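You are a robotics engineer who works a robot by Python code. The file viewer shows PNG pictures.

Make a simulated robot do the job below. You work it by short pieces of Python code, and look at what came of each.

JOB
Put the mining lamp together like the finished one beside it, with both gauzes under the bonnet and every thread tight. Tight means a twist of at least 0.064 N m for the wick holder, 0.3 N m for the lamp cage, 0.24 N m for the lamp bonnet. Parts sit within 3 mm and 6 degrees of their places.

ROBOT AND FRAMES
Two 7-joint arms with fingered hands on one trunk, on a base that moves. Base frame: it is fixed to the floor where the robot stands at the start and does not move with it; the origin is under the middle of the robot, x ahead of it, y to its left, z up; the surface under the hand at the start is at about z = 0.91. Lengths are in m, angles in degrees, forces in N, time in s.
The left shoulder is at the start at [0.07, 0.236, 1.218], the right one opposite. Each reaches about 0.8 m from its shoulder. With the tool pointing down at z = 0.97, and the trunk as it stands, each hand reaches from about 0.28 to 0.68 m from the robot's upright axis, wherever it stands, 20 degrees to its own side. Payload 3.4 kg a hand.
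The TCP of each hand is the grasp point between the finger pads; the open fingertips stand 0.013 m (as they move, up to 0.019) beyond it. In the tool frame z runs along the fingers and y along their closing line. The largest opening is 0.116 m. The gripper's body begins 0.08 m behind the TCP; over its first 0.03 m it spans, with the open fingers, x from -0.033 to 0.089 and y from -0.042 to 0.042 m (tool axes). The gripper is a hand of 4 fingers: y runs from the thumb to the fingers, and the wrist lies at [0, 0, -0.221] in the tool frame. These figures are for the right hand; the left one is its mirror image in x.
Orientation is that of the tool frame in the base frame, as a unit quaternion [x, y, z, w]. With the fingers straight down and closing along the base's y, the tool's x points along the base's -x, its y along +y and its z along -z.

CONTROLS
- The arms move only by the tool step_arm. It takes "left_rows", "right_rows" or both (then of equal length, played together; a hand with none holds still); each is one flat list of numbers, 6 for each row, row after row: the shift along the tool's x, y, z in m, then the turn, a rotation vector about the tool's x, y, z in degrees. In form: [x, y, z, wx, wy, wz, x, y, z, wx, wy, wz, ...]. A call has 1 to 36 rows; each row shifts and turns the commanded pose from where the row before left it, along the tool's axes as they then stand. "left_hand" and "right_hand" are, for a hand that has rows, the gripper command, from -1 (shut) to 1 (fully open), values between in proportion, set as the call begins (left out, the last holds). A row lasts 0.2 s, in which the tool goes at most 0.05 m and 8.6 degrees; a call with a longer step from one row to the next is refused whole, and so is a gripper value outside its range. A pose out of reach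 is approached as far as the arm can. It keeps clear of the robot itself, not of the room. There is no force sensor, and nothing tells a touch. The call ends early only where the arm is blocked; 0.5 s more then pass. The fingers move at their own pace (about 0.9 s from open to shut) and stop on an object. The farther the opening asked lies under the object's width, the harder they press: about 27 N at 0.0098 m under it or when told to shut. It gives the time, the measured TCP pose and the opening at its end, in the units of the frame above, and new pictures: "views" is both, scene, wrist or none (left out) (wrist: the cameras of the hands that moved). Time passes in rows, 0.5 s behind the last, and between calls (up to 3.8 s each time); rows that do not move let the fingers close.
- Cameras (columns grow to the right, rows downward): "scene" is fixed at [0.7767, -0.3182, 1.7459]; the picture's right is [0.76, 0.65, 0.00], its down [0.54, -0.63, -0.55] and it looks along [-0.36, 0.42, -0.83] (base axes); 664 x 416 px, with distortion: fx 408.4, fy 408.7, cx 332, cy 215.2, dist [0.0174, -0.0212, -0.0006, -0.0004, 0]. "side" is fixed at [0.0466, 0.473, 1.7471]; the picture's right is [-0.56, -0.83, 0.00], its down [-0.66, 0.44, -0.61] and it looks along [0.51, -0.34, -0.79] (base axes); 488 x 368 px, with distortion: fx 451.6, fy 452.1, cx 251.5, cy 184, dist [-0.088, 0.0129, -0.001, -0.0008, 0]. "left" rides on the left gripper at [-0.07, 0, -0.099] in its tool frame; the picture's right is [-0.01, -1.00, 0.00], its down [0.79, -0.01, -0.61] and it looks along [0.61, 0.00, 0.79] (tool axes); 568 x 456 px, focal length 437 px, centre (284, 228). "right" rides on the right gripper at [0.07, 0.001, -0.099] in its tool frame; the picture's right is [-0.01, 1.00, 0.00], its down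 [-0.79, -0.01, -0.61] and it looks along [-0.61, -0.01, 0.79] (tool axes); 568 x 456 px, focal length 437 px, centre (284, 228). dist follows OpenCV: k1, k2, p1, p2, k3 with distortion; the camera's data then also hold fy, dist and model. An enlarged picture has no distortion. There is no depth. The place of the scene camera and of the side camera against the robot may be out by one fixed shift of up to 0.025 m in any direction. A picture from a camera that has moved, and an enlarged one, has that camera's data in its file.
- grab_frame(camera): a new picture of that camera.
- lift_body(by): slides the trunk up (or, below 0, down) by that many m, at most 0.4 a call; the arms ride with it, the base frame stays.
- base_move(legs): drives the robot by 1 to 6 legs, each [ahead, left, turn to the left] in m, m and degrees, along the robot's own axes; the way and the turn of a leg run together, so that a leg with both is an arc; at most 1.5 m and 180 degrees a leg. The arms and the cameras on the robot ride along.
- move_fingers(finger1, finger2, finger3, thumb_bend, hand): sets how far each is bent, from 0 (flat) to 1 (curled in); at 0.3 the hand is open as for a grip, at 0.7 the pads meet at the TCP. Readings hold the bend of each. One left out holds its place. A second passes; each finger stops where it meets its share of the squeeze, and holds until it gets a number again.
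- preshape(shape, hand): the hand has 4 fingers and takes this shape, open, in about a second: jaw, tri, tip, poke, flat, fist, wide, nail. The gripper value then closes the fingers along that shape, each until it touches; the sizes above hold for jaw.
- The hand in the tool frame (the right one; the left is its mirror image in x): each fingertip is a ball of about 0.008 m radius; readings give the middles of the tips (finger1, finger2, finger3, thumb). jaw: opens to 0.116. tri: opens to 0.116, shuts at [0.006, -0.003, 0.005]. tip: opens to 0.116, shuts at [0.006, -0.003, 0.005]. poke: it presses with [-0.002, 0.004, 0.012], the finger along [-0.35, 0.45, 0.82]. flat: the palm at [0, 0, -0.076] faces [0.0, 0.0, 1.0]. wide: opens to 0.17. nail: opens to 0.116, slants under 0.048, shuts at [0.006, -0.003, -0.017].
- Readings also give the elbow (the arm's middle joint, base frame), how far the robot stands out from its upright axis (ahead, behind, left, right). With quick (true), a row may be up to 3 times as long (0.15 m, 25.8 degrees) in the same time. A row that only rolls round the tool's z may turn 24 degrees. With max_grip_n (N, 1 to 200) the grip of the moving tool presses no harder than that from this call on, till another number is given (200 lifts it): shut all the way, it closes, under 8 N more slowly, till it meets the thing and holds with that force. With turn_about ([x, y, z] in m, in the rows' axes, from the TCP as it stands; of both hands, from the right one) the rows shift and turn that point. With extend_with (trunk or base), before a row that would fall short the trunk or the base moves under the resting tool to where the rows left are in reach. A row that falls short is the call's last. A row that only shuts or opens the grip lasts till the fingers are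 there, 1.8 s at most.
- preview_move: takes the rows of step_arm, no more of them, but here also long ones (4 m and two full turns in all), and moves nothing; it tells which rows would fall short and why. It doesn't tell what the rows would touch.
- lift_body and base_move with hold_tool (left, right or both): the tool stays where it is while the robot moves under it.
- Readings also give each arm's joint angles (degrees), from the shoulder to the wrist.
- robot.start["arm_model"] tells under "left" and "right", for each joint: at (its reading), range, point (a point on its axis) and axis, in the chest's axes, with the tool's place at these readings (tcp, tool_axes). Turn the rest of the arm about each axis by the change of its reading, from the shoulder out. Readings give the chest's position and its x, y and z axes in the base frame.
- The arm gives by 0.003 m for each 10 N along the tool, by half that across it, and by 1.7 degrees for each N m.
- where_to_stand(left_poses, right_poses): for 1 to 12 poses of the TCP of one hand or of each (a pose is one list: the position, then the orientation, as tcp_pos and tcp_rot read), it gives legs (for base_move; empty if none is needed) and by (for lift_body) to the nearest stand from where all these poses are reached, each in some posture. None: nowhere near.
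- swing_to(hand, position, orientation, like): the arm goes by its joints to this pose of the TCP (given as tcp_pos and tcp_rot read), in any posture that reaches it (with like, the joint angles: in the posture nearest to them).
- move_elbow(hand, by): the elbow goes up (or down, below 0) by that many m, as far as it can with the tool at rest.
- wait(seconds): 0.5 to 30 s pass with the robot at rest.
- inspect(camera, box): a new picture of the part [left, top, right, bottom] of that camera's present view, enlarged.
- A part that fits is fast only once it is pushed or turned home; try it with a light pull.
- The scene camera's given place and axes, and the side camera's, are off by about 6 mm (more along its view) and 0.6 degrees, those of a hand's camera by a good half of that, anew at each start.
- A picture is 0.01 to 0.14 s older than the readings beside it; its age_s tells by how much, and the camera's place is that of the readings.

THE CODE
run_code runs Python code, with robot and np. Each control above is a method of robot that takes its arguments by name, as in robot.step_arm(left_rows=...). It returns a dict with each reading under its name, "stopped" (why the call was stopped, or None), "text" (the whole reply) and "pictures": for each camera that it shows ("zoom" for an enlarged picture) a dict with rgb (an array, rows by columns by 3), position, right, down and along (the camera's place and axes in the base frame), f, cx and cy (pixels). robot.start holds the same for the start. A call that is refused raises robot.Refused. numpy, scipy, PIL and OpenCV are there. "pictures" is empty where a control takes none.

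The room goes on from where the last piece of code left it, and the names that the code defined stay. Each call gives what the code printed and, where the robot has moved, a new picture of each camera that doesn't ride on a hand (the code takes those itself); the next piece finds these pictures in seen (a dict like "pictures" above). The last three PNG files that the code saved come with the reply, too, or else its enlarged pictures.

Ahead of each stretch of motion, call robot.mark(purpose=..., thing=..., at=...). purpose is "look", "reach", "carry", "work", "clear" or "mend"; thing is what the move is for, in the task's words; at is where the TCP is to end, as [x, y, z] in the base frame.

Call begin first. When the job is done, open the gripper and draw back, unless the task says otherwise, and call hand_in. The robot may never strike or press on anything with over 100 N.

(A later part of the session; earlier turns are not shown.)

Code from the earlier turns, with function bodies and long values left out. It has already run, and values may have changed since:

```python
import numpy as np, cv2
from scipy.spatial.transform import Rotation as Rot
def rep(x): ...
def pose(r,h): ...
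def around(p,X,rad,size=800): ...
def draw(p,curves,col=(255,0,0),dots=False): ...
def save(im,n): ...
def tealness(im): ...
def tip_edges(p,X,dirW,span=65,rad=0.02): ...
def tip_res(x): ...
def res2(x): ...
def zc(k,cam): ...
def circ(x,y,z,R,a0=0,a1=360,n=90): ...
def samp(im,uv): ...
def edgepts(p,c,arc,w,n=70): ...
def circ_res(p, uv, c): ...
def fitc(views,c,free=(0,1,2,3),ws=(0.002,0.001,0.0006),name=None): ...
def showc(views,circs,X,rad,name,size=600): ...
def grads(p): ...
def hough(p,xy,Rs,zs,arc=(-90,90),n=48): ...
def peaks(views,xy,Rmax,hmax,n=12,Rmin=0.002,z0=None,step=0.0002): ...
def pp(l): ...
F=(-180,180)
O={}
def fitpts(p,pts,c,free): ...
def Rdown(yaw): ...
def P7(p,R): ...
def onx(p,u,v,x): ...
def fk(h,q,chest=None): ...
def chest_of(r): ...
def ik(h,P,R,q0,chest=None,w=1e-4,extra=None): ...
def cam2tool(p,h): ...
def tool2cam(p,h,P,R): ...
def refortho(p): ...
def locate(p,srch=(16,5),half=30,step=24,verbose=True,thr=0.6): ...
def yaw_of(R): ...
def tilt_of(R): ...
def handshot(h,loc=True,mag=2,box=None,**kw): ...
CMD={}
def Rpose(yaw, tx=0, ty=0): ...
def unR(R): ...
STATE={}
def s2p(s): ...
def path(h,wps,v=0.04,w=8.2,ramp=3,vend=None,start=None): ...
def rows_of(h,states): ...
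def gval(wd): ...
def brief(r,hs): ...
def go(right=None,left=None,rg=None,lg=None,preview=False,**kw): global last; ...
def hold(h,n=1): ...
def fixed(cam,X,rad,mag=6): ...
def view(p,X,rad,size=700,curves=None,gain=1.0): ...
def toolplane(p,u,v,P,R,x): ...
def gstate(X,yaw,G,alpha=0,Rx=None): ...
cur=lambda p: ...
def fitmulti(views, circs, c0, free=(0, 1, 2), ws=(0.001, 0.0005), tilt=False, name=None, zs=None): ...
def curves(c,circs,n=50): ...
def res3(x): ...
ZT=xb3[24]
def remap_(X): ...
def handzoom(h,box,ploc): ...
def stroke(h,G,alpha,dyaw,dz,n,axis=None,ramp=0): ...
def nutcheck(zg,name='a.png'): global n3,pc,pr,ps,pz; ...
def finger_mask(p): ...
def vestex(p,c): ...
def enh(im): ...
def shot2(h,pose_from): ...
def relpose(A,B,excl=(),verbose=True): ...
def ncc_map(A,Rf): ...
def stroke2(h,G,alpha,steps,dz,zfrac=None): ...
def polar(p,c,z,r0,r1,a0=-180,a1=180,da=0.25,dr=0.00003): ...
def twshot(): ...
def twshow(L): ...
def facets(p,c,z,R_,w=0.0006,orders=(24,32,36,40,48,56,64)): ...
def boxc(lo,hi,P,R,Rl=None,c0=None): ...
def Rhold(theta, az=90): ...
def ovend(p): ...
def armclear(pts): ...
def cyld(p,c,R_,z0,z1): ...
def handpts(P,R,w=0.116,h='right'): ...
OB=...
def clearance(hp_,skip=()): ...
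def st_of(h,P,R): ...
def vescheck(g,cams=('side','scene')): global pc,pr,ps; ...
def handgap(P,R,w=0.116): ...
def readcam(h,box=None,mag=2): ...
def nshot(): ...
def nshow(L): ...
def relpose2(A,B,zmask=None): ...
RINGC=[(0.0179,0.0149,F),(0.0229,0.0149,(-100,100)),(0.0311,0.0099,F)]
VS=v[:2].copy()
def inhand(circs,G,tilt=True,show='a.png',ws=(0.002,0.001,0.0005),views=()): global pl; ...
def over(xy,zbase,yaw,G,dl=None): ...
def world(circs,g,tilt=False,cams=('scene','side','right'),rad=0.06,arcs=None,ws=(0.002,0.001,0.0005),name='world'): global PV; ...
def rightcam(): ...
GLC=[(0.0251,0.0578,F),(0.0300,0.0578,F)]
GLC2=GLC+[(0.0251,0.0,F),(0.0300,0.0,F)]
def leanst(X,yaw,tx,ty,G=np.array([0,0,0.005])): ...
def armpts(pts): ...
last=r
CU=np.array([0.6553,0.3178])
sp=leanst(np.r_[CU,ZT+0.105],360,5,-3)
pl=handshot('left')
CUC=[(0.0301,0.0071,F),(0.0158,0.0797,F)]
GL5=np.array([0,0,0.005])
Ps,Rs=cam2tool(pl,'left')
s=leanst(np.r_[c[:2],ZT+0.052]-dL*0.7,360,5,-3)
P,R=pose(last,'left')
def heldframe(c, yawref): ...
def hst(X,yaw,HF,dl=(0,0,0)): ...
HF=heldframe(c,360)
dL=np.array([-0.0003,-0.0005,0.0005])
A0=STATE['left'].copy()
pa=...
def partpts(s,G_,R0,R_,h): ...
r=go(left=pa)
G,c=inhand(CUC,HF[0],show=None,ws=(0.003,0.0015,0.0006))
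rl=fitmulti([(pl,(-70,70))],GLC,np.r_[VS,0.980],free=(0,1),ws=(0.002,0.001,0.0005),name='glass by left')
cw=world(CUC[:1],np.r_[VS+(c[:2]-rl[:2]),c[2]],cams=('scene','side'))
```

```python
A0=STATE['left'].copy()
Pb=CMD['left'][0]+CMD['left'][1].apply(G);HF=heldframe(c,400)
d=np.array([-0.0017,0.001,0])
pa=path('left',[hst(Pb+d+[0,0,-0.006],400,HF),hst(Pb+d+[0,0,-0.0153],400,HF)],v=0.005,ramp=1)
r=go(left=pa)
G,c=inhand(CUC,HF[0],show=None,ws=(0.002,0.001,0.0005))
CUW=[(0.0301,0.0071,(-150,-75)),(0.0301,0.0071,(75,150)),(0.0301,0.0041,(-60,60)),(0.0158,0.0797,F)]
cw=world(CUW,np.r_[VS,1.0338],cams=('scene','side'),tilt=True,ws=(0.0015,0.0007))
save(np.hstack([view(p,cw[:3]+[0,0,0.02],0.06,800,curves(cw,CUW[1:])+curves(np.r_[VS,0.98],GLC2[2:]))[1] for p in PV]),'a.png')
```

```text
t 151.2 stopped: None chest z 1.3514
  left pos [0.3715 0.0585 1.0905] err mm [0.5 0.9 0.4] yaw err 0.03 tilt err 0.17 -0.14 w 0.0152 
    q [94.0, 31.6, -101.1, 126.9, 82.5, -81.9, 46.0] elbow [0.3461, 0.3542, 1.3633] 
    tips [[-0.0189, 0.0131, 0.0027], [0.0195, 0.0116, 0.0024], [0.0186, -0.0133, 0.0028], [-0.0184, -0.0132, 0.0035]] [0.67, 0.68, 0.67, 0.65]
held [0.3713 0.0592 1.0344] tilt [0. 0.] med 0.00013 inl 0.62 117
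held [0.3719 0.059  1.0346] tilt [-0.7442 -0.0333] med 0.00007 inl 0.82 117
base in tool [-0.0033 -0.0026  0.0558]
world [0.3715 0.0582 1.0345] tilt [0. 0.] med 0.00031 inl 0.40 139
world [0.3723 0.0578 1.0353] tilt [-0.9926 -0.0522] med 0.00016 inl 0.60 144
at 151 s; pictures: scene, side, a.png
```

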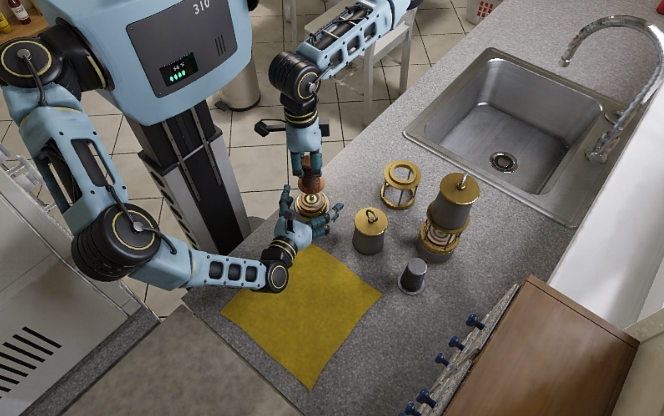

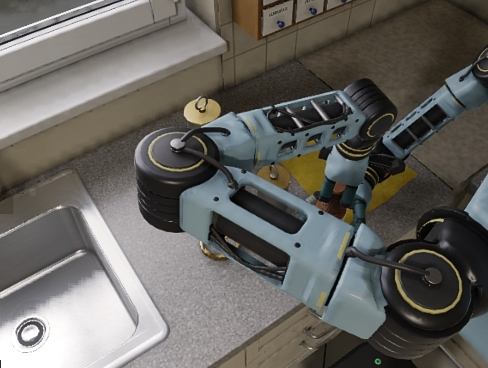

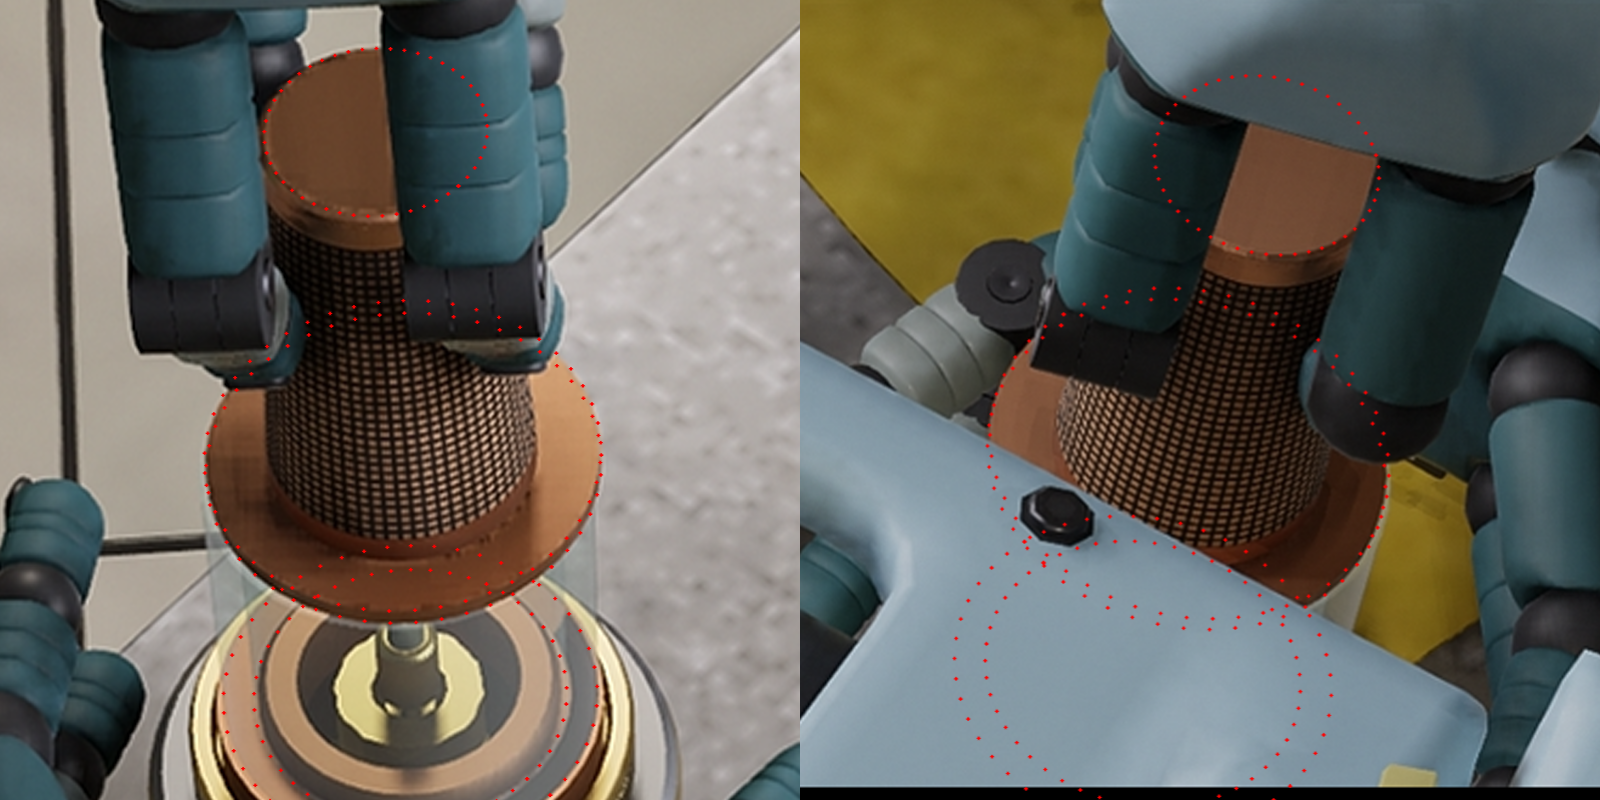

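```python
s=STATE['left']+[-0.0006,-0.0009,-0.0009,0,0,0]
r=go(left=[s])
robot.mark(purpose='clear',thing='inner gauze',at=[float(x) for x in s[:3]+[0,0,0.05]])
r=go(left=hold('left',1),lg=gval(0.044))
OB['stack']=(VS,0.031,ZT,ZT+0.132);OB['g1']=(VS,0.019,ZT,ZT+0.205)
STL=O['steel'][:2].copy();CH=chest_of(last)
A0=STATE['left'].copy()
sp=leanst(np.r_[STL,ZT+0.108],475,10,5)
pa=path('left',[A0+[0,0,0.045,2,0,0],[0.43,0.045,1.15,420,5,0],[0.56,0.025,1.11,458,9,5],[0.635,0.048,1.05,472,10,5],sp],v=0.034,ramp=2)
def armsim(pa,h='left'):
    q=np.array(last[h+'_joint angles']);out=[]
    for s in pa:
        q,e1,e2,pts=ik(h,*s2p(s),q,chest_of(last),w=1e-3);out.append((clearance(armpts(pts))[0],round(q[3]),round(q[6]),round(e1,4)))
    return [tuple(float(x) for x in o) for o in out]
print(len(pa),[(float(c_[0]),c_[1]) for c_ in (clearance(handpts(*s2p(s),0.044,'left')) for s in pa)])
print(armsim(pa))
go(left=pa+[leanst(np.r_[STL,ZT+0.062],475,10,5)],preview=True)
```

```text
t 151.9 stopped: None chest z 1.3514
  left pos [0.3707 0.0557 1.0905] err mm [ 0.3 -1.   1.3] yaw err 0.03 tilt err 0.17 -0.14 w 0.0152 
    q [93.9, 31.3, -101.0, 126.8, 82.5, -81.9, 46.1] elbow [0.345, 0.3511, 1.361] 
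    tips [[-0.0189, 0.0131, 0.0027], [0.019, 0.0129, 0.0038], [0.0186, -0.0133, 0.0028], [-0.0184, -0.0132, 0.0035]] [0.67, 0.68, 0.67, 0.65]
t 152.9 stopped: None chest z 1.3514
  left pos [0.3704 0.056  1.0901] err mm [-0.  -0.7  0.9] yaw err 0.03 tilt err 0.17 -0.14 w 0.0451 
    q [93.9, 31.4, -101.1, 126.9, 82.4, -81.9, 46.2] elbow [0.345, 0.3511, 1.361] 
    tips [[-0.0184, 0.0308, 0.0035], [0.0182, 0.0297, 0.004], [0.0192, -0.0311, 0.0041], [-0.0181, -0.0312, 0.0046]] [0.55, 0.55, 0.55, 0.54]
14 [(0.007, 'g1'), (0.011, 'g1'), (0.014, 'g1'), (0.018, 'g1'), (0.029, 'g1'), (0.051, 'g1'), (0.071, 'g1'), (0.074, 'bonring'), (0.062, 'bonring'), (0.053, 'bonring'), (0.051, 'bonring'), (0.047, 'lamp'), (0.022, 'steel'), (0.011, 'steel')]
[(0.158, 127.0, 45.0, 0.0), (0.188, 127.0, 46.0, 0.0), (0.201, 122.0, 50.0, 0.0), (0.206, 116.0, 53.0, 0.0), (0.208, 110.0, 57.0, 0.0), (0.207, 103.0, 62.0, 0.0), (0.203, 96.0, 67.0, 0.0), (0.199, 89.0, 71.0, 0.0), (0.188, 80.0, 75.0, 0.0), (0.164, 72.0, 75.0, 0.0), (0.139, 63.0, 75.0, 0.0), (0.112, 54.0, 73.0, 0.0), (0.088, 45.0, 69.0, 0.0), (0.077, 41.0, 68.0, 0.0)]
15 rows: every row is in reach
left fingertips at the last pose, as now bent (base frame): [[0.693, 0.062, 0.98], [0.676, 0.096, 0.98], [0.622, 0.071, 0.968], [0.637, 0.038, 0.967]]
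at 153 s; pictures: scene, side
```

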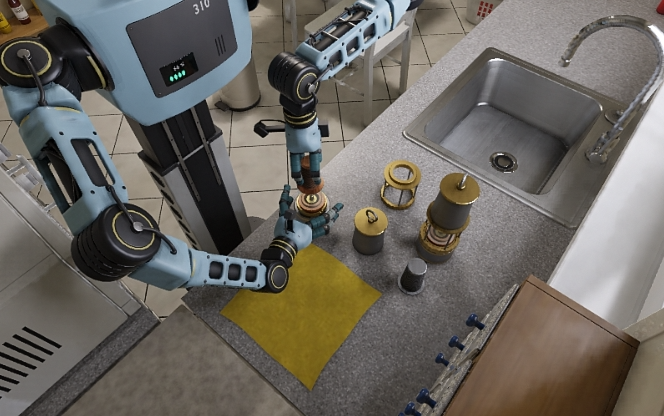

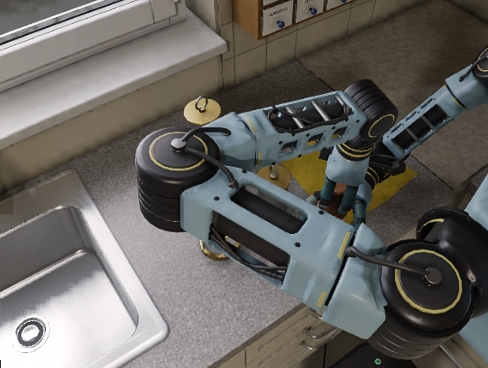

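```python
pa=path('left',[A0+[0,0,0.052,2,0,0],[0.43,0.045,1.155,420,5,0],[0.56,0.025,1.11,458,9,5],[0.638,0.052,1.055,472,10,5],sp+[0,0,0.004,0,0,0]],v=0.032,ramp=2)
robot.mark(purpose='reach',thing='outer gauze',at=[float(x) for x in leanst(np.r_[STL,ZT+0.062],475,10,5)[:3]])
r=go(left=pa)
cw=world(CUW,np.r_[VS,1.0338],cams=('scene','side'),tilt=True,ws=(0.0015,0.0007),name='copper gauze');CUP=cw.copy()
save(np.hstack([view(p,cw[:3]+[0,0,0.02],0.07,800,curves(cw,CUW[1:]))[1] for p in PV]),'b.png')
pl=handshot('left')
STC=[(0.0299,0.003,(-160,-60)),(0.0299,0.003,(60,160)),(0.0299,0.0,(-50,50)),(0.0192,0.0838,F)]
c=fitmulti([(pl,F)],STC,np.r_[STL,ZT],ws=(0.0015,0.0007),name='steel')
save(draw(pl,curves(c,STC[1:]),dots=True),'a.png')
```

```text
t 156.5 stopped: None chest z 1.3498
  left pos [0.6584 0.0659 1.0269] err mm [ 1.7 -1.2  0.2] yaw err 0.11 tilt err 0.05 -0.10 w 0.045 
    q [82.6, 2.6, -99.7, 43.1, 81.4, -73.5, 68.6] elbow [0.3716, 0.2212, 1.3069] 
    tips [[-0.0189, 0.0299, 0.0044], [0.0182, 0.0297, 0.004], [0.0192, -0.029, 0.0037], [-0.0172, -0.0306, 0.0052]] [0.55, 0.55, 0.55, 0.55]
copper gauze [0.3702 0.0563 1.0345] tilt [0. 0.] med 0.00012 inl 0.62 145
copper gauze [0.3705 0.0561 1.0346] tilt [-0.2411  0.2003] med 0.00011 inl 0.71 148
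locate n=42 med=0.00005 spread [0.0964 0.0583]
left seen tcp [0.6584 0.0655 1.0266] yaw 115.04 tilt [9.8419 4.9517] | read [0.6584 0.0659 1.0269] yaw 115.13 | cmd (array([0.6567, 0.0671, 1.0267]), np.float64(115.03))
steel [0.6571 0.0678 0.9092] tilt [0. 0.] med 0.00011 inl 0.68 115
at 157 s; pictures: scene, side, b.png, a.png
```

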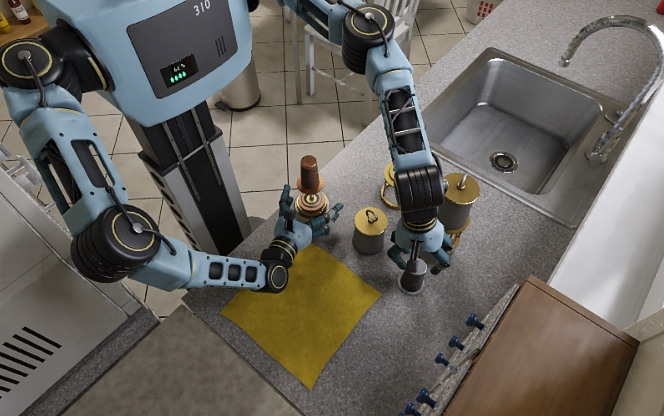

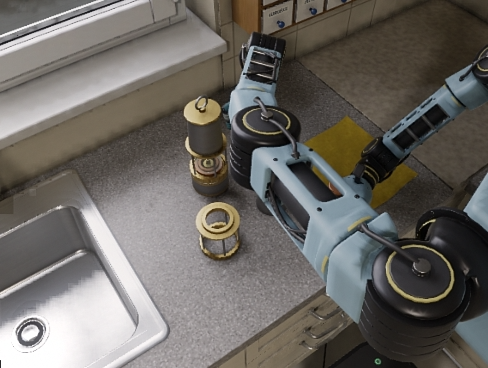

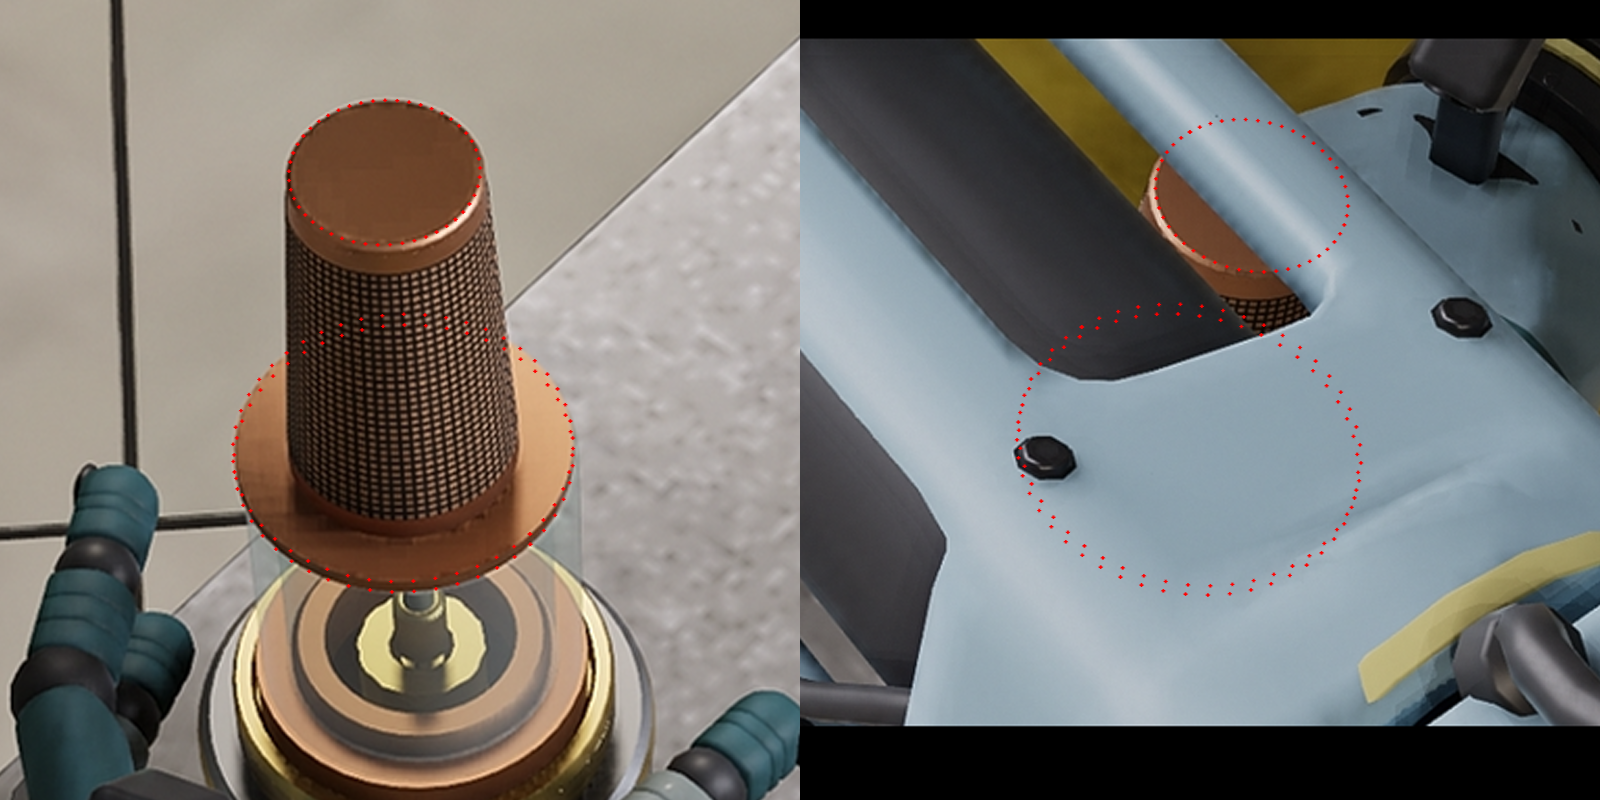

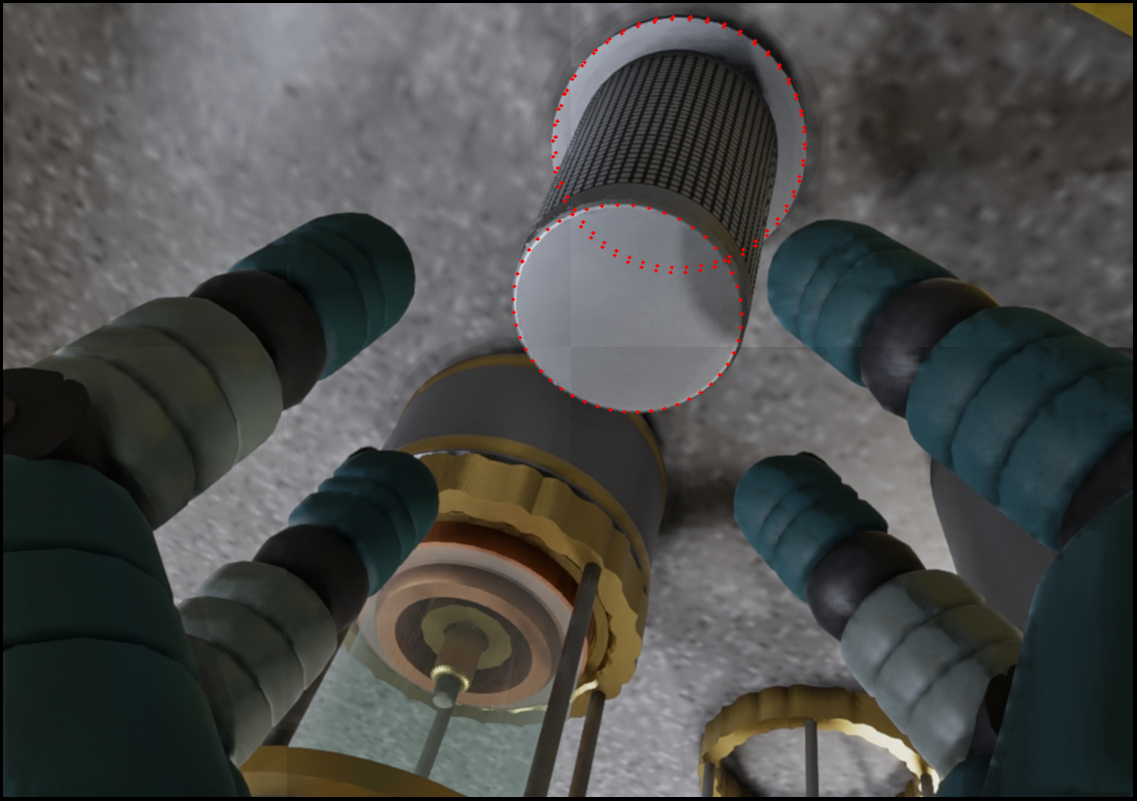

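```python
Ps,Rs=cam2tool(pl,'left');dL=Ps-CMD['left'][0]
s=leanst(np.r_[(c[:2]+STL)/2,ZT+0.060]-dL*0.85,475,10,5);m=s.copy();m[2]+=0.03
pa=path('left',[m,s],v=0.014,ramp=2)
print(min(clearance(handpts(*s2p(x),0.05,'left'),skip=('steel',)) for x in pa),armsim(pa)[-1])
r=go(left=pa,lg=gval(0.05))
P,R=pose(last,'left');G,c=inhand(STC,R.inv().apply(np.r_[STL,ZT]-P),tilt=False,show=None)
print('tips mid - axis',(P+R.apply(GL5)-c[:3])*1e3)
assert np.linalg.norm((P+R.apply(GL5)-c[:3])[:2])<0.0025
r=go(left=hold('left',4),lg=gval(0.014),max_grip_n=9)
G,c=inhand(STC,G)
```

```text
(np.float64(0.025), 'lamp', np.float64(0.045)) (0.054, 34.0, 65.0, 0.0)
t 158.8 stopped: None chest z 1.3498
  left pos [0.6559 0.0695 0.9765] err mm [0.8 0.9 1.6] yaw err 0.11 tilt err 0.05 -0.10 w 0.0501 
    q [76.8, -0.2, -100.0, 36.7, 79.0, -68.7, 66.6] elbow [0.3627, 0.2071, 1.2816] 
    tips [[-0.0191, 0.0328, 0.0054], [0.0195, 0.0326, 0.0038], [0.0188, -0.0333, 0.0046], [-0.0185, -0.0331, 0.005]] [0.53, 0.53, 0.53, 0.53]
held [0.6571 0.0686 0.9101] tilt [0. 0.] med 0.00009 inl 0.72 121
base in tool [-0.0015 -0.0122  0.0653]
tips mid - axis [-0.3285  1.3483 61.5054]
t 160.3 stopped: None chest z 1.3498
  left pos [0.6558 0.0692 0.9768] err mm [0.7 0.6 1.9] yaw err 0.11 tilt err 0.05 -0.10 w 0.0242 
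    q [76.8, -0.1, -100.0, 36.8, 79.0, -68.8, 66.6] elbow [0.3627, 0.2071, 1.2816] 
    tips [[-0.0185, 0.0207, 0.0037], [0.0186, 0.0184, 0.004], [0.0197, -0.0178, 0.0041], [-0.0188, -0.0189, 0.0035]] [0.62, 0.63, 0.64, 0.61]
held [0.6566 0.0692 0.9107] tilt [0. 0.] med 0.00006 inl 0.70 93
held [0.657  0.069  0.9108] tilt [-0.2268  0.1012] med 0.00005 inl 0.79 92
base in tool [-0.0009 -0.0118  0.065 ]
at 160 s; pictures: scene, side, a.png
```

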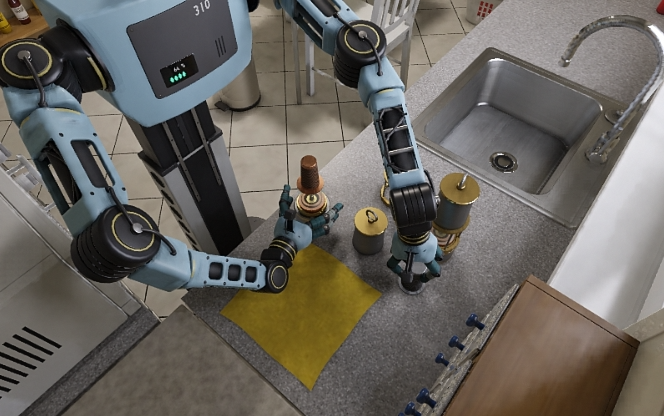

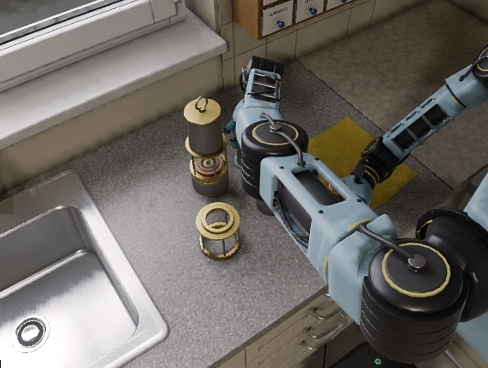

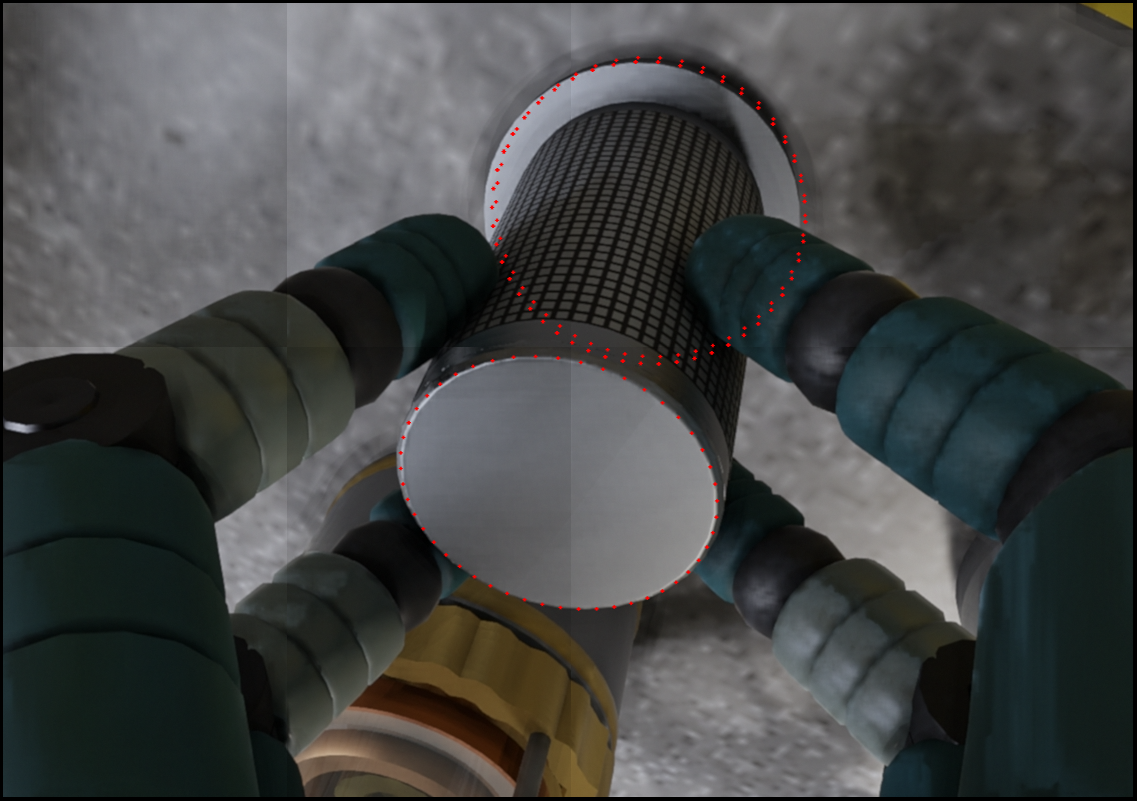

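```python
HF=heldframe(np.r_[c[:3],0,0],475);dL=np.array([0,-0.0005,0.0005])
A0=STATE['left'].copy()
pa=path('left',[A0+[-0.002,-0.004,0.03,0,0,0],hst([0.60,0.02,1.01],477,HF),hst([0.50,0.02,1.095],482,HF),hst(np.r_[CUP[:2]+[0.03,-0.008],1.143],488,HF,dL),hst(np.r_[CUP[:2],1.132],490,HF,dL)],v=0.028,ramp=3)
print(len(pa),min(clearance(handpts(*s2p(s),0.024,'left'),skip=('steel',)) for s in pa),[float(clearance(partpts(s,HF[0],None,0.03,0),skip=('steel',))[0]) for s in pa]);print(armsim(pa)[::4])
go(left=pa,preview=True)
robot.mark(purpose='carry',thing='outer gauze',at=[float(x) for x in hst(np.r_[CUP[:2],1.041],490,HF)[:3]])
r=go(left=pa);del OB['steel']
G,c=inhand(STC,HF[0],show=None,ws=(0.003,0.0015,0.0006))
save(draw(pl,curves(c,STC[1:])+curves(CUP,CUC),dots=True),'b.png')
PV=[fixed(k,np.r_[VS,1.14],0.09) for k in('scene','side')]
save(np.hstack([view(p,np.r_[VS,1.14],0.09,800,curves(c,STC[1:])+curves(CUP,CUC))[1] for p in PV]),'a.png')
```

```text
17 (np.float64(0.026), 'lamp', np.float64(0.056)) [0.031, 0.034, 0.044, 0.053, 0.045, 0.035, 0.036, 0.033, 0.038, 0.052, 0.067, 0.049, 0.03, 0.025, 0.027, 0.021, 0.019]
[(0.059, 36.0, 66.0, 0.0), (0.136, 59.0, 82.0, 0.0), (0.204, 86.0, 102.0, 0.0), (0.245, 108.0, 121.0, 0.0), (0.249, 125.0, 138.0, 0.0)]
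17 rows: every row is in reach
left fingertips at the last pose, as now bent (base frame): [[0.397, 0.054, 1.198], [0.371, 0.082, 1.198], [0.344, 0.06, 1.191], [0.368, 0.03, 1.19]]
t 165.2 stopped: None chest z 1.3493
  left pos [0.3697 0.0546 1.1991] err mm [ 0.3 -1.8  1.6] yaw err 0.06 tilt err -0.15 0.16 w 0.0227 
    q [105.7, 26.0, -89.7, 124.3, 98.5, -96.7, 137.9] elbow [0.3463, 0.3311, 1.4211] 
    tips [[-0.0198, 0.0183, 0.0038], [0.0191, 0.0167, 0.0036], [0.0187, -0.0168, 0.0051], [-0.0188, -0.0177, 0.0044]] [0.63, 0.64, 0.64, 0.62]
held [0.3711 0.0533 1.1341] tilt [0. 0.] med 0.00017 inl 0.58 86
held [0.3714 0.0537 1.1341] tilt [-0.1945 -0.3283] med 0.00010 inl 0.80 82
base in tool [-0.0024 -0.0119  0.0639]
at 165 s; pictures: scene, side, b.png, a.png
```

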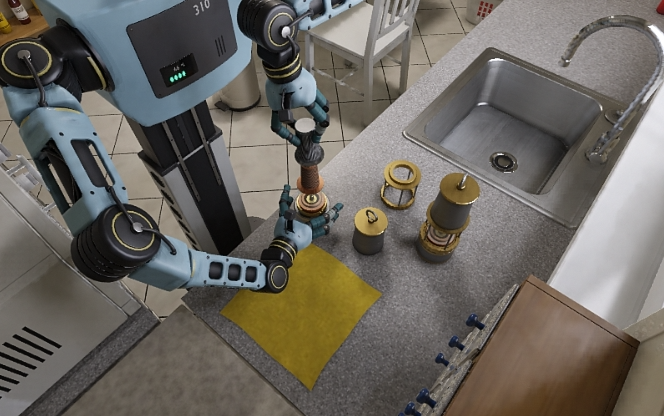

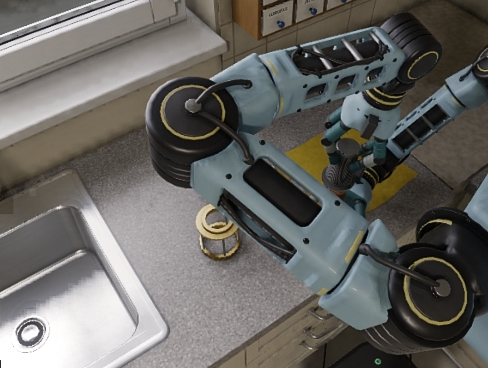

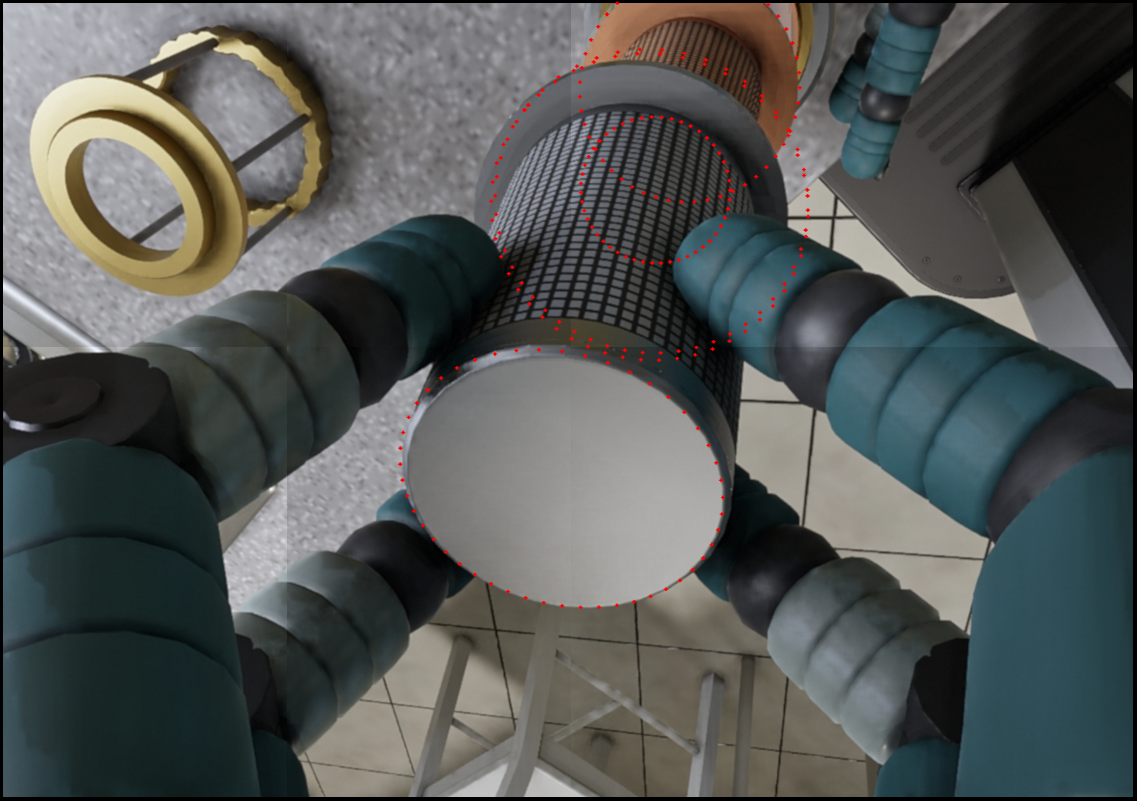

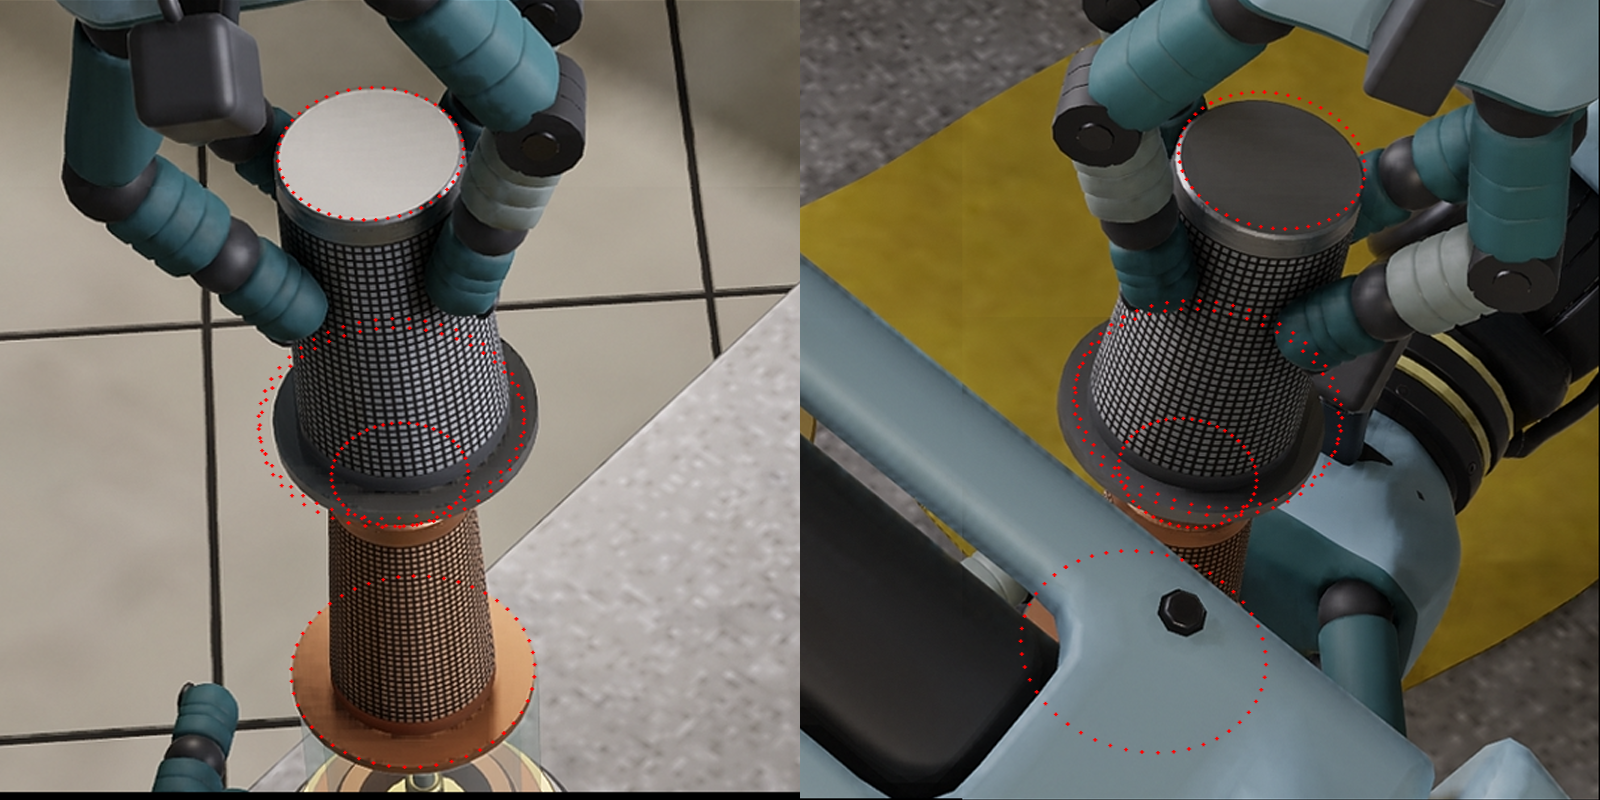

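```python
import inspect as _ins
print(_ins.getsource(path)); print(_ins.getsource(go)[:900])
pl=readcam('left')
g0=np.array([0.3735,0.0562,1.134,np.radians(-1.7),np.radians(-1.2)])
PV=[fixed(k,np.array([0.372,0.055,1.15]),0.085) for k in('scene','side')]
ST2=[(0.0299,0.003,(-160,-60)),(0.0299,0.003,(60,160)),(0.0299,0.0,(-50,50)),(0.0192,0.0838,F)]
cA=fitmulti([(p,F) for p in PV],ST2,g0,ws=(0.0015,0.0008,0.0005),tilt=True,name='fixed')
cB=fitmulti([(pl,F)],ST2,g0,ws=(0.002,0.001,0.0005),tilt=True,name='hand')
ims=[view(p,[0.372,0.055,1.16],0.075,640,curves(cA,ST2)+curves(CUP,CUC),gain=1.3)[1] for p in PV]
save(np.hstack(ims),'a.png'); save(draw(pl,curves(cB,ST2),dots=True),'b.png')
```

```text
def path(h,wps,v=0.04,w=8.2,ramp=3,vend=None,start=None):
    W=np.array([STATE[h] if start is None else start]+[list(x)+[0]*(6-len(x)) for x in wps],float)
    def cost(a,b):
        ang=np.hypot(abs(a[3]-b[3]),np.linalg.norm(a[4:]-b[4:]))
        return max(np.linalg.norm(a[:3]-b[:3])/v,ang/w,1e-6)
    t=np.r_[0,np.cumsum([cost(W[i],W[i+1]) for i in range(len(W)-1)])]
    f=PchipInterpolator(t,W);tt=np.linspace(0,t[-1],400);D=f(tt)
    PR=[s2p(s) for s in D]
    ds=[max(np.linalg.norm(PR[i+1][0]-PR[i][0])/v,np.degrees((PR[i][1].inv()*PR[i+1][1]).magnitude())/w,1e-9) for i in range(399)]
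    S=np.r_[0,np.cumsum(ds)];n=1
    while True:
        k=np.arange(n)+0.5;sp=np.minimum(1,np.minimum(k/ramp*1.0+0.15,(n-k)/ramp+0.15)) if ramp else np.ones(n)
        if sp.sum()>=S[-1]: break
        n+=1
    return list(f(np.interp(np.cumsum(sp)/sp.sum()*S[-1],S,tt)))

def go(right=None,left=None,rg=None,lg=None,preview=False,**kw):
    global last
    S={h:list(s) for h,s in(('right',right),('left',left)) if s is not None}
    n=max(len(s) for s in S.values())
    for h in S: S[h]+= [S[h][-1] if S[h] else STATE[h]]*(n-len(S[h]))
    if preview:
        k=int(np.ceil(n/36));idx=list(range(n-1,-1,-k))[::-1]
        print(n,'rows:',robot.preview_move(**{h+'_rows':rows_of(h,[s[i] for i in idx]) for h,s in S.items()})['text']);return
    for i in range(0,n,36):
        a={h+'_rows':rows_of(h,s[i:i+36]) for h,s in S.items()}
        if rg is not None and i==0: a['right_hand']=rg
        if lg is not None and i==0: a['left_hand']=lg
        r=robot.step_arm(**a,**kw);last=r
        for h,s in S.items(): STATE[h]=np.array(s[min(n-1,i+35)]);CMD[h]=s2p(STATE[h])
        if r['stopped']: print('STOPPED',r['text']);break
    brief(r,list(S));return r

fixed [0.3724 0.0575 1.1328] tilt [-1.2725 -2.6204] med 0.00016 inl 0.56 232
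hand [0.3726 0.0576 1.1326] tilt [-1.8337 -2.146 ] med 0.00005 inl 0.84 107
at 165 s; pictures: a.png, b.png
```

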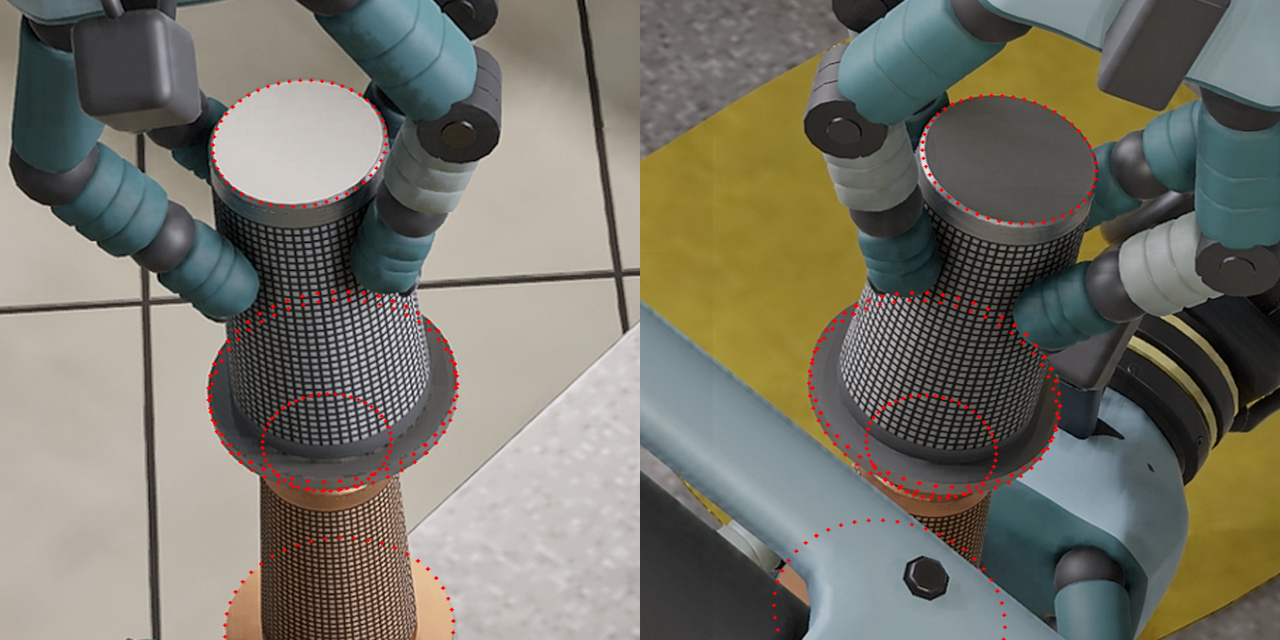

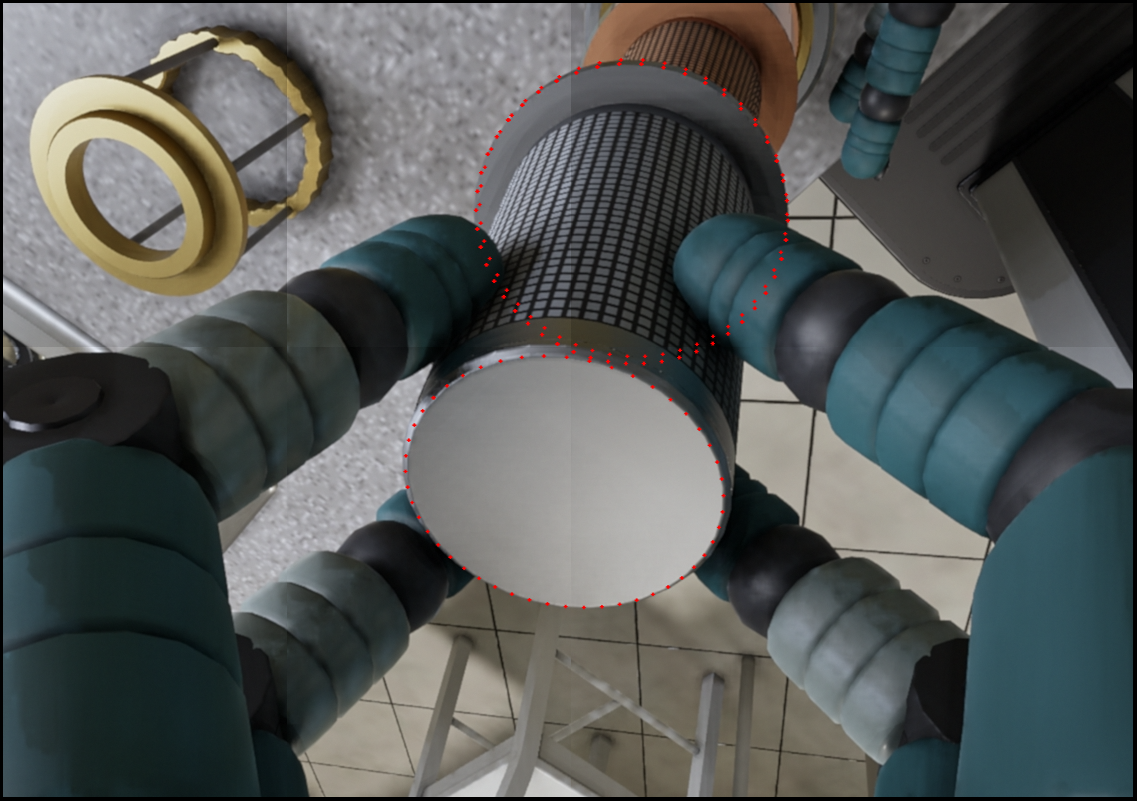

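```python
c=(cA+cB)/2
HF=heldframe(c,490)
P,R=pose(last,'left');dLn=P-CMD['left'][0];print('read-cmd',dLn)
dl=np.array([0.0003,-0.0016,0.0014])
s1=hst(np.r_[CUP[:2],1.118],490,HF,dl);s2=hst(np.r_[CUP[:2],1.072],490,HF,dl)
print(s1,s2,handgap(*s2p(s2),0.023),handgap(*s2p(hst(np.r_[CUP[:2],1.041],490,HF,dl)),0.06))
pa=path('left',[s1,s2],v=0.012,w=2)
print(len(pa),armsim(pa[::3]))
robot.mark(purpose='carry',thing='outer gauze',at=[float(x) for x in hst(np.r_[CUP[:2],1.041],490,HF,dl)[:3]])
r=go(left=pa)
pl=readcam('left')
g0=np.r_[CUP[:2],1.072,0,0]
PV=[fixed(k,np.array([0.372,0.055,1.10]),0.085) for k in('scene','side')]
cA=fitmulti([(p,F) for p in PV],ST2,g0,ws=(0.0025,0.0015,0.0008,0.0005),tilt=True,name='fixed')
cB=fitmulti([(pl,F)],ST2,g0,ws=(0.003,0.002,0.001,0.0005),tilt=True,name='hand')
ims=[view(p,[0.372,0.055,1.10],0.075,640,curves(cA,ST2)+curves(CUP,CUC),gain=1.3)[1] for p in PV]
save(np.hstack(ims),'a.png'); save(draw(pl,curves(cB,ST2)+curves(CUP,CUC[:1]),dots=True),'b.png')
```

```text
read-cmd [ 0.0003 -0.0018  0.0016]
[  0.369    0.0577   1.1831 490.0735   6.8067   5.0411] [  0.369    0.0577   1.1371 490.0735   6.8067   5.0411] 0.079 0.057
8 [(0.249, 125.0, 137.0, 0.0), (0.224, 126.0, 137.0, 0.0), (0.195, 127.0, 138.0, 0.0)]
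t 167.5 stopped: None chest z 1.3487
  left pos [0.3705 0.0585 1.1378] err mm [1.5 0.8 0.7] yaw err 0.14 tilt err -0.13 0.08 w 0.0227 
    q [100.0, 28.4, -96.4, 126.7, 90.1, -89.4, 138.1] elbow [0.353, 0.341, 1.3904] 
    tips [[-0.0198, 0.0183, 0.0038], [0.0191, 0.0167, 0.0036], [0.0187, -0.0168, 0.0051], [-0.0188, -0.0177, 0.0044]] [0.63, 0.64, 0.64, 0.62]
fixed [0.3716 0.0575 1.0719] tilt [-0.4512  0.2082] med 0.00025 inl 0.47 204
hand [0.3719 0.0585 1.0726] tilt [-0.0684 -0.9831] med 0.00008 inl 0.79 108
at 167 s; pictures: scene, side, a.png, b.png
```

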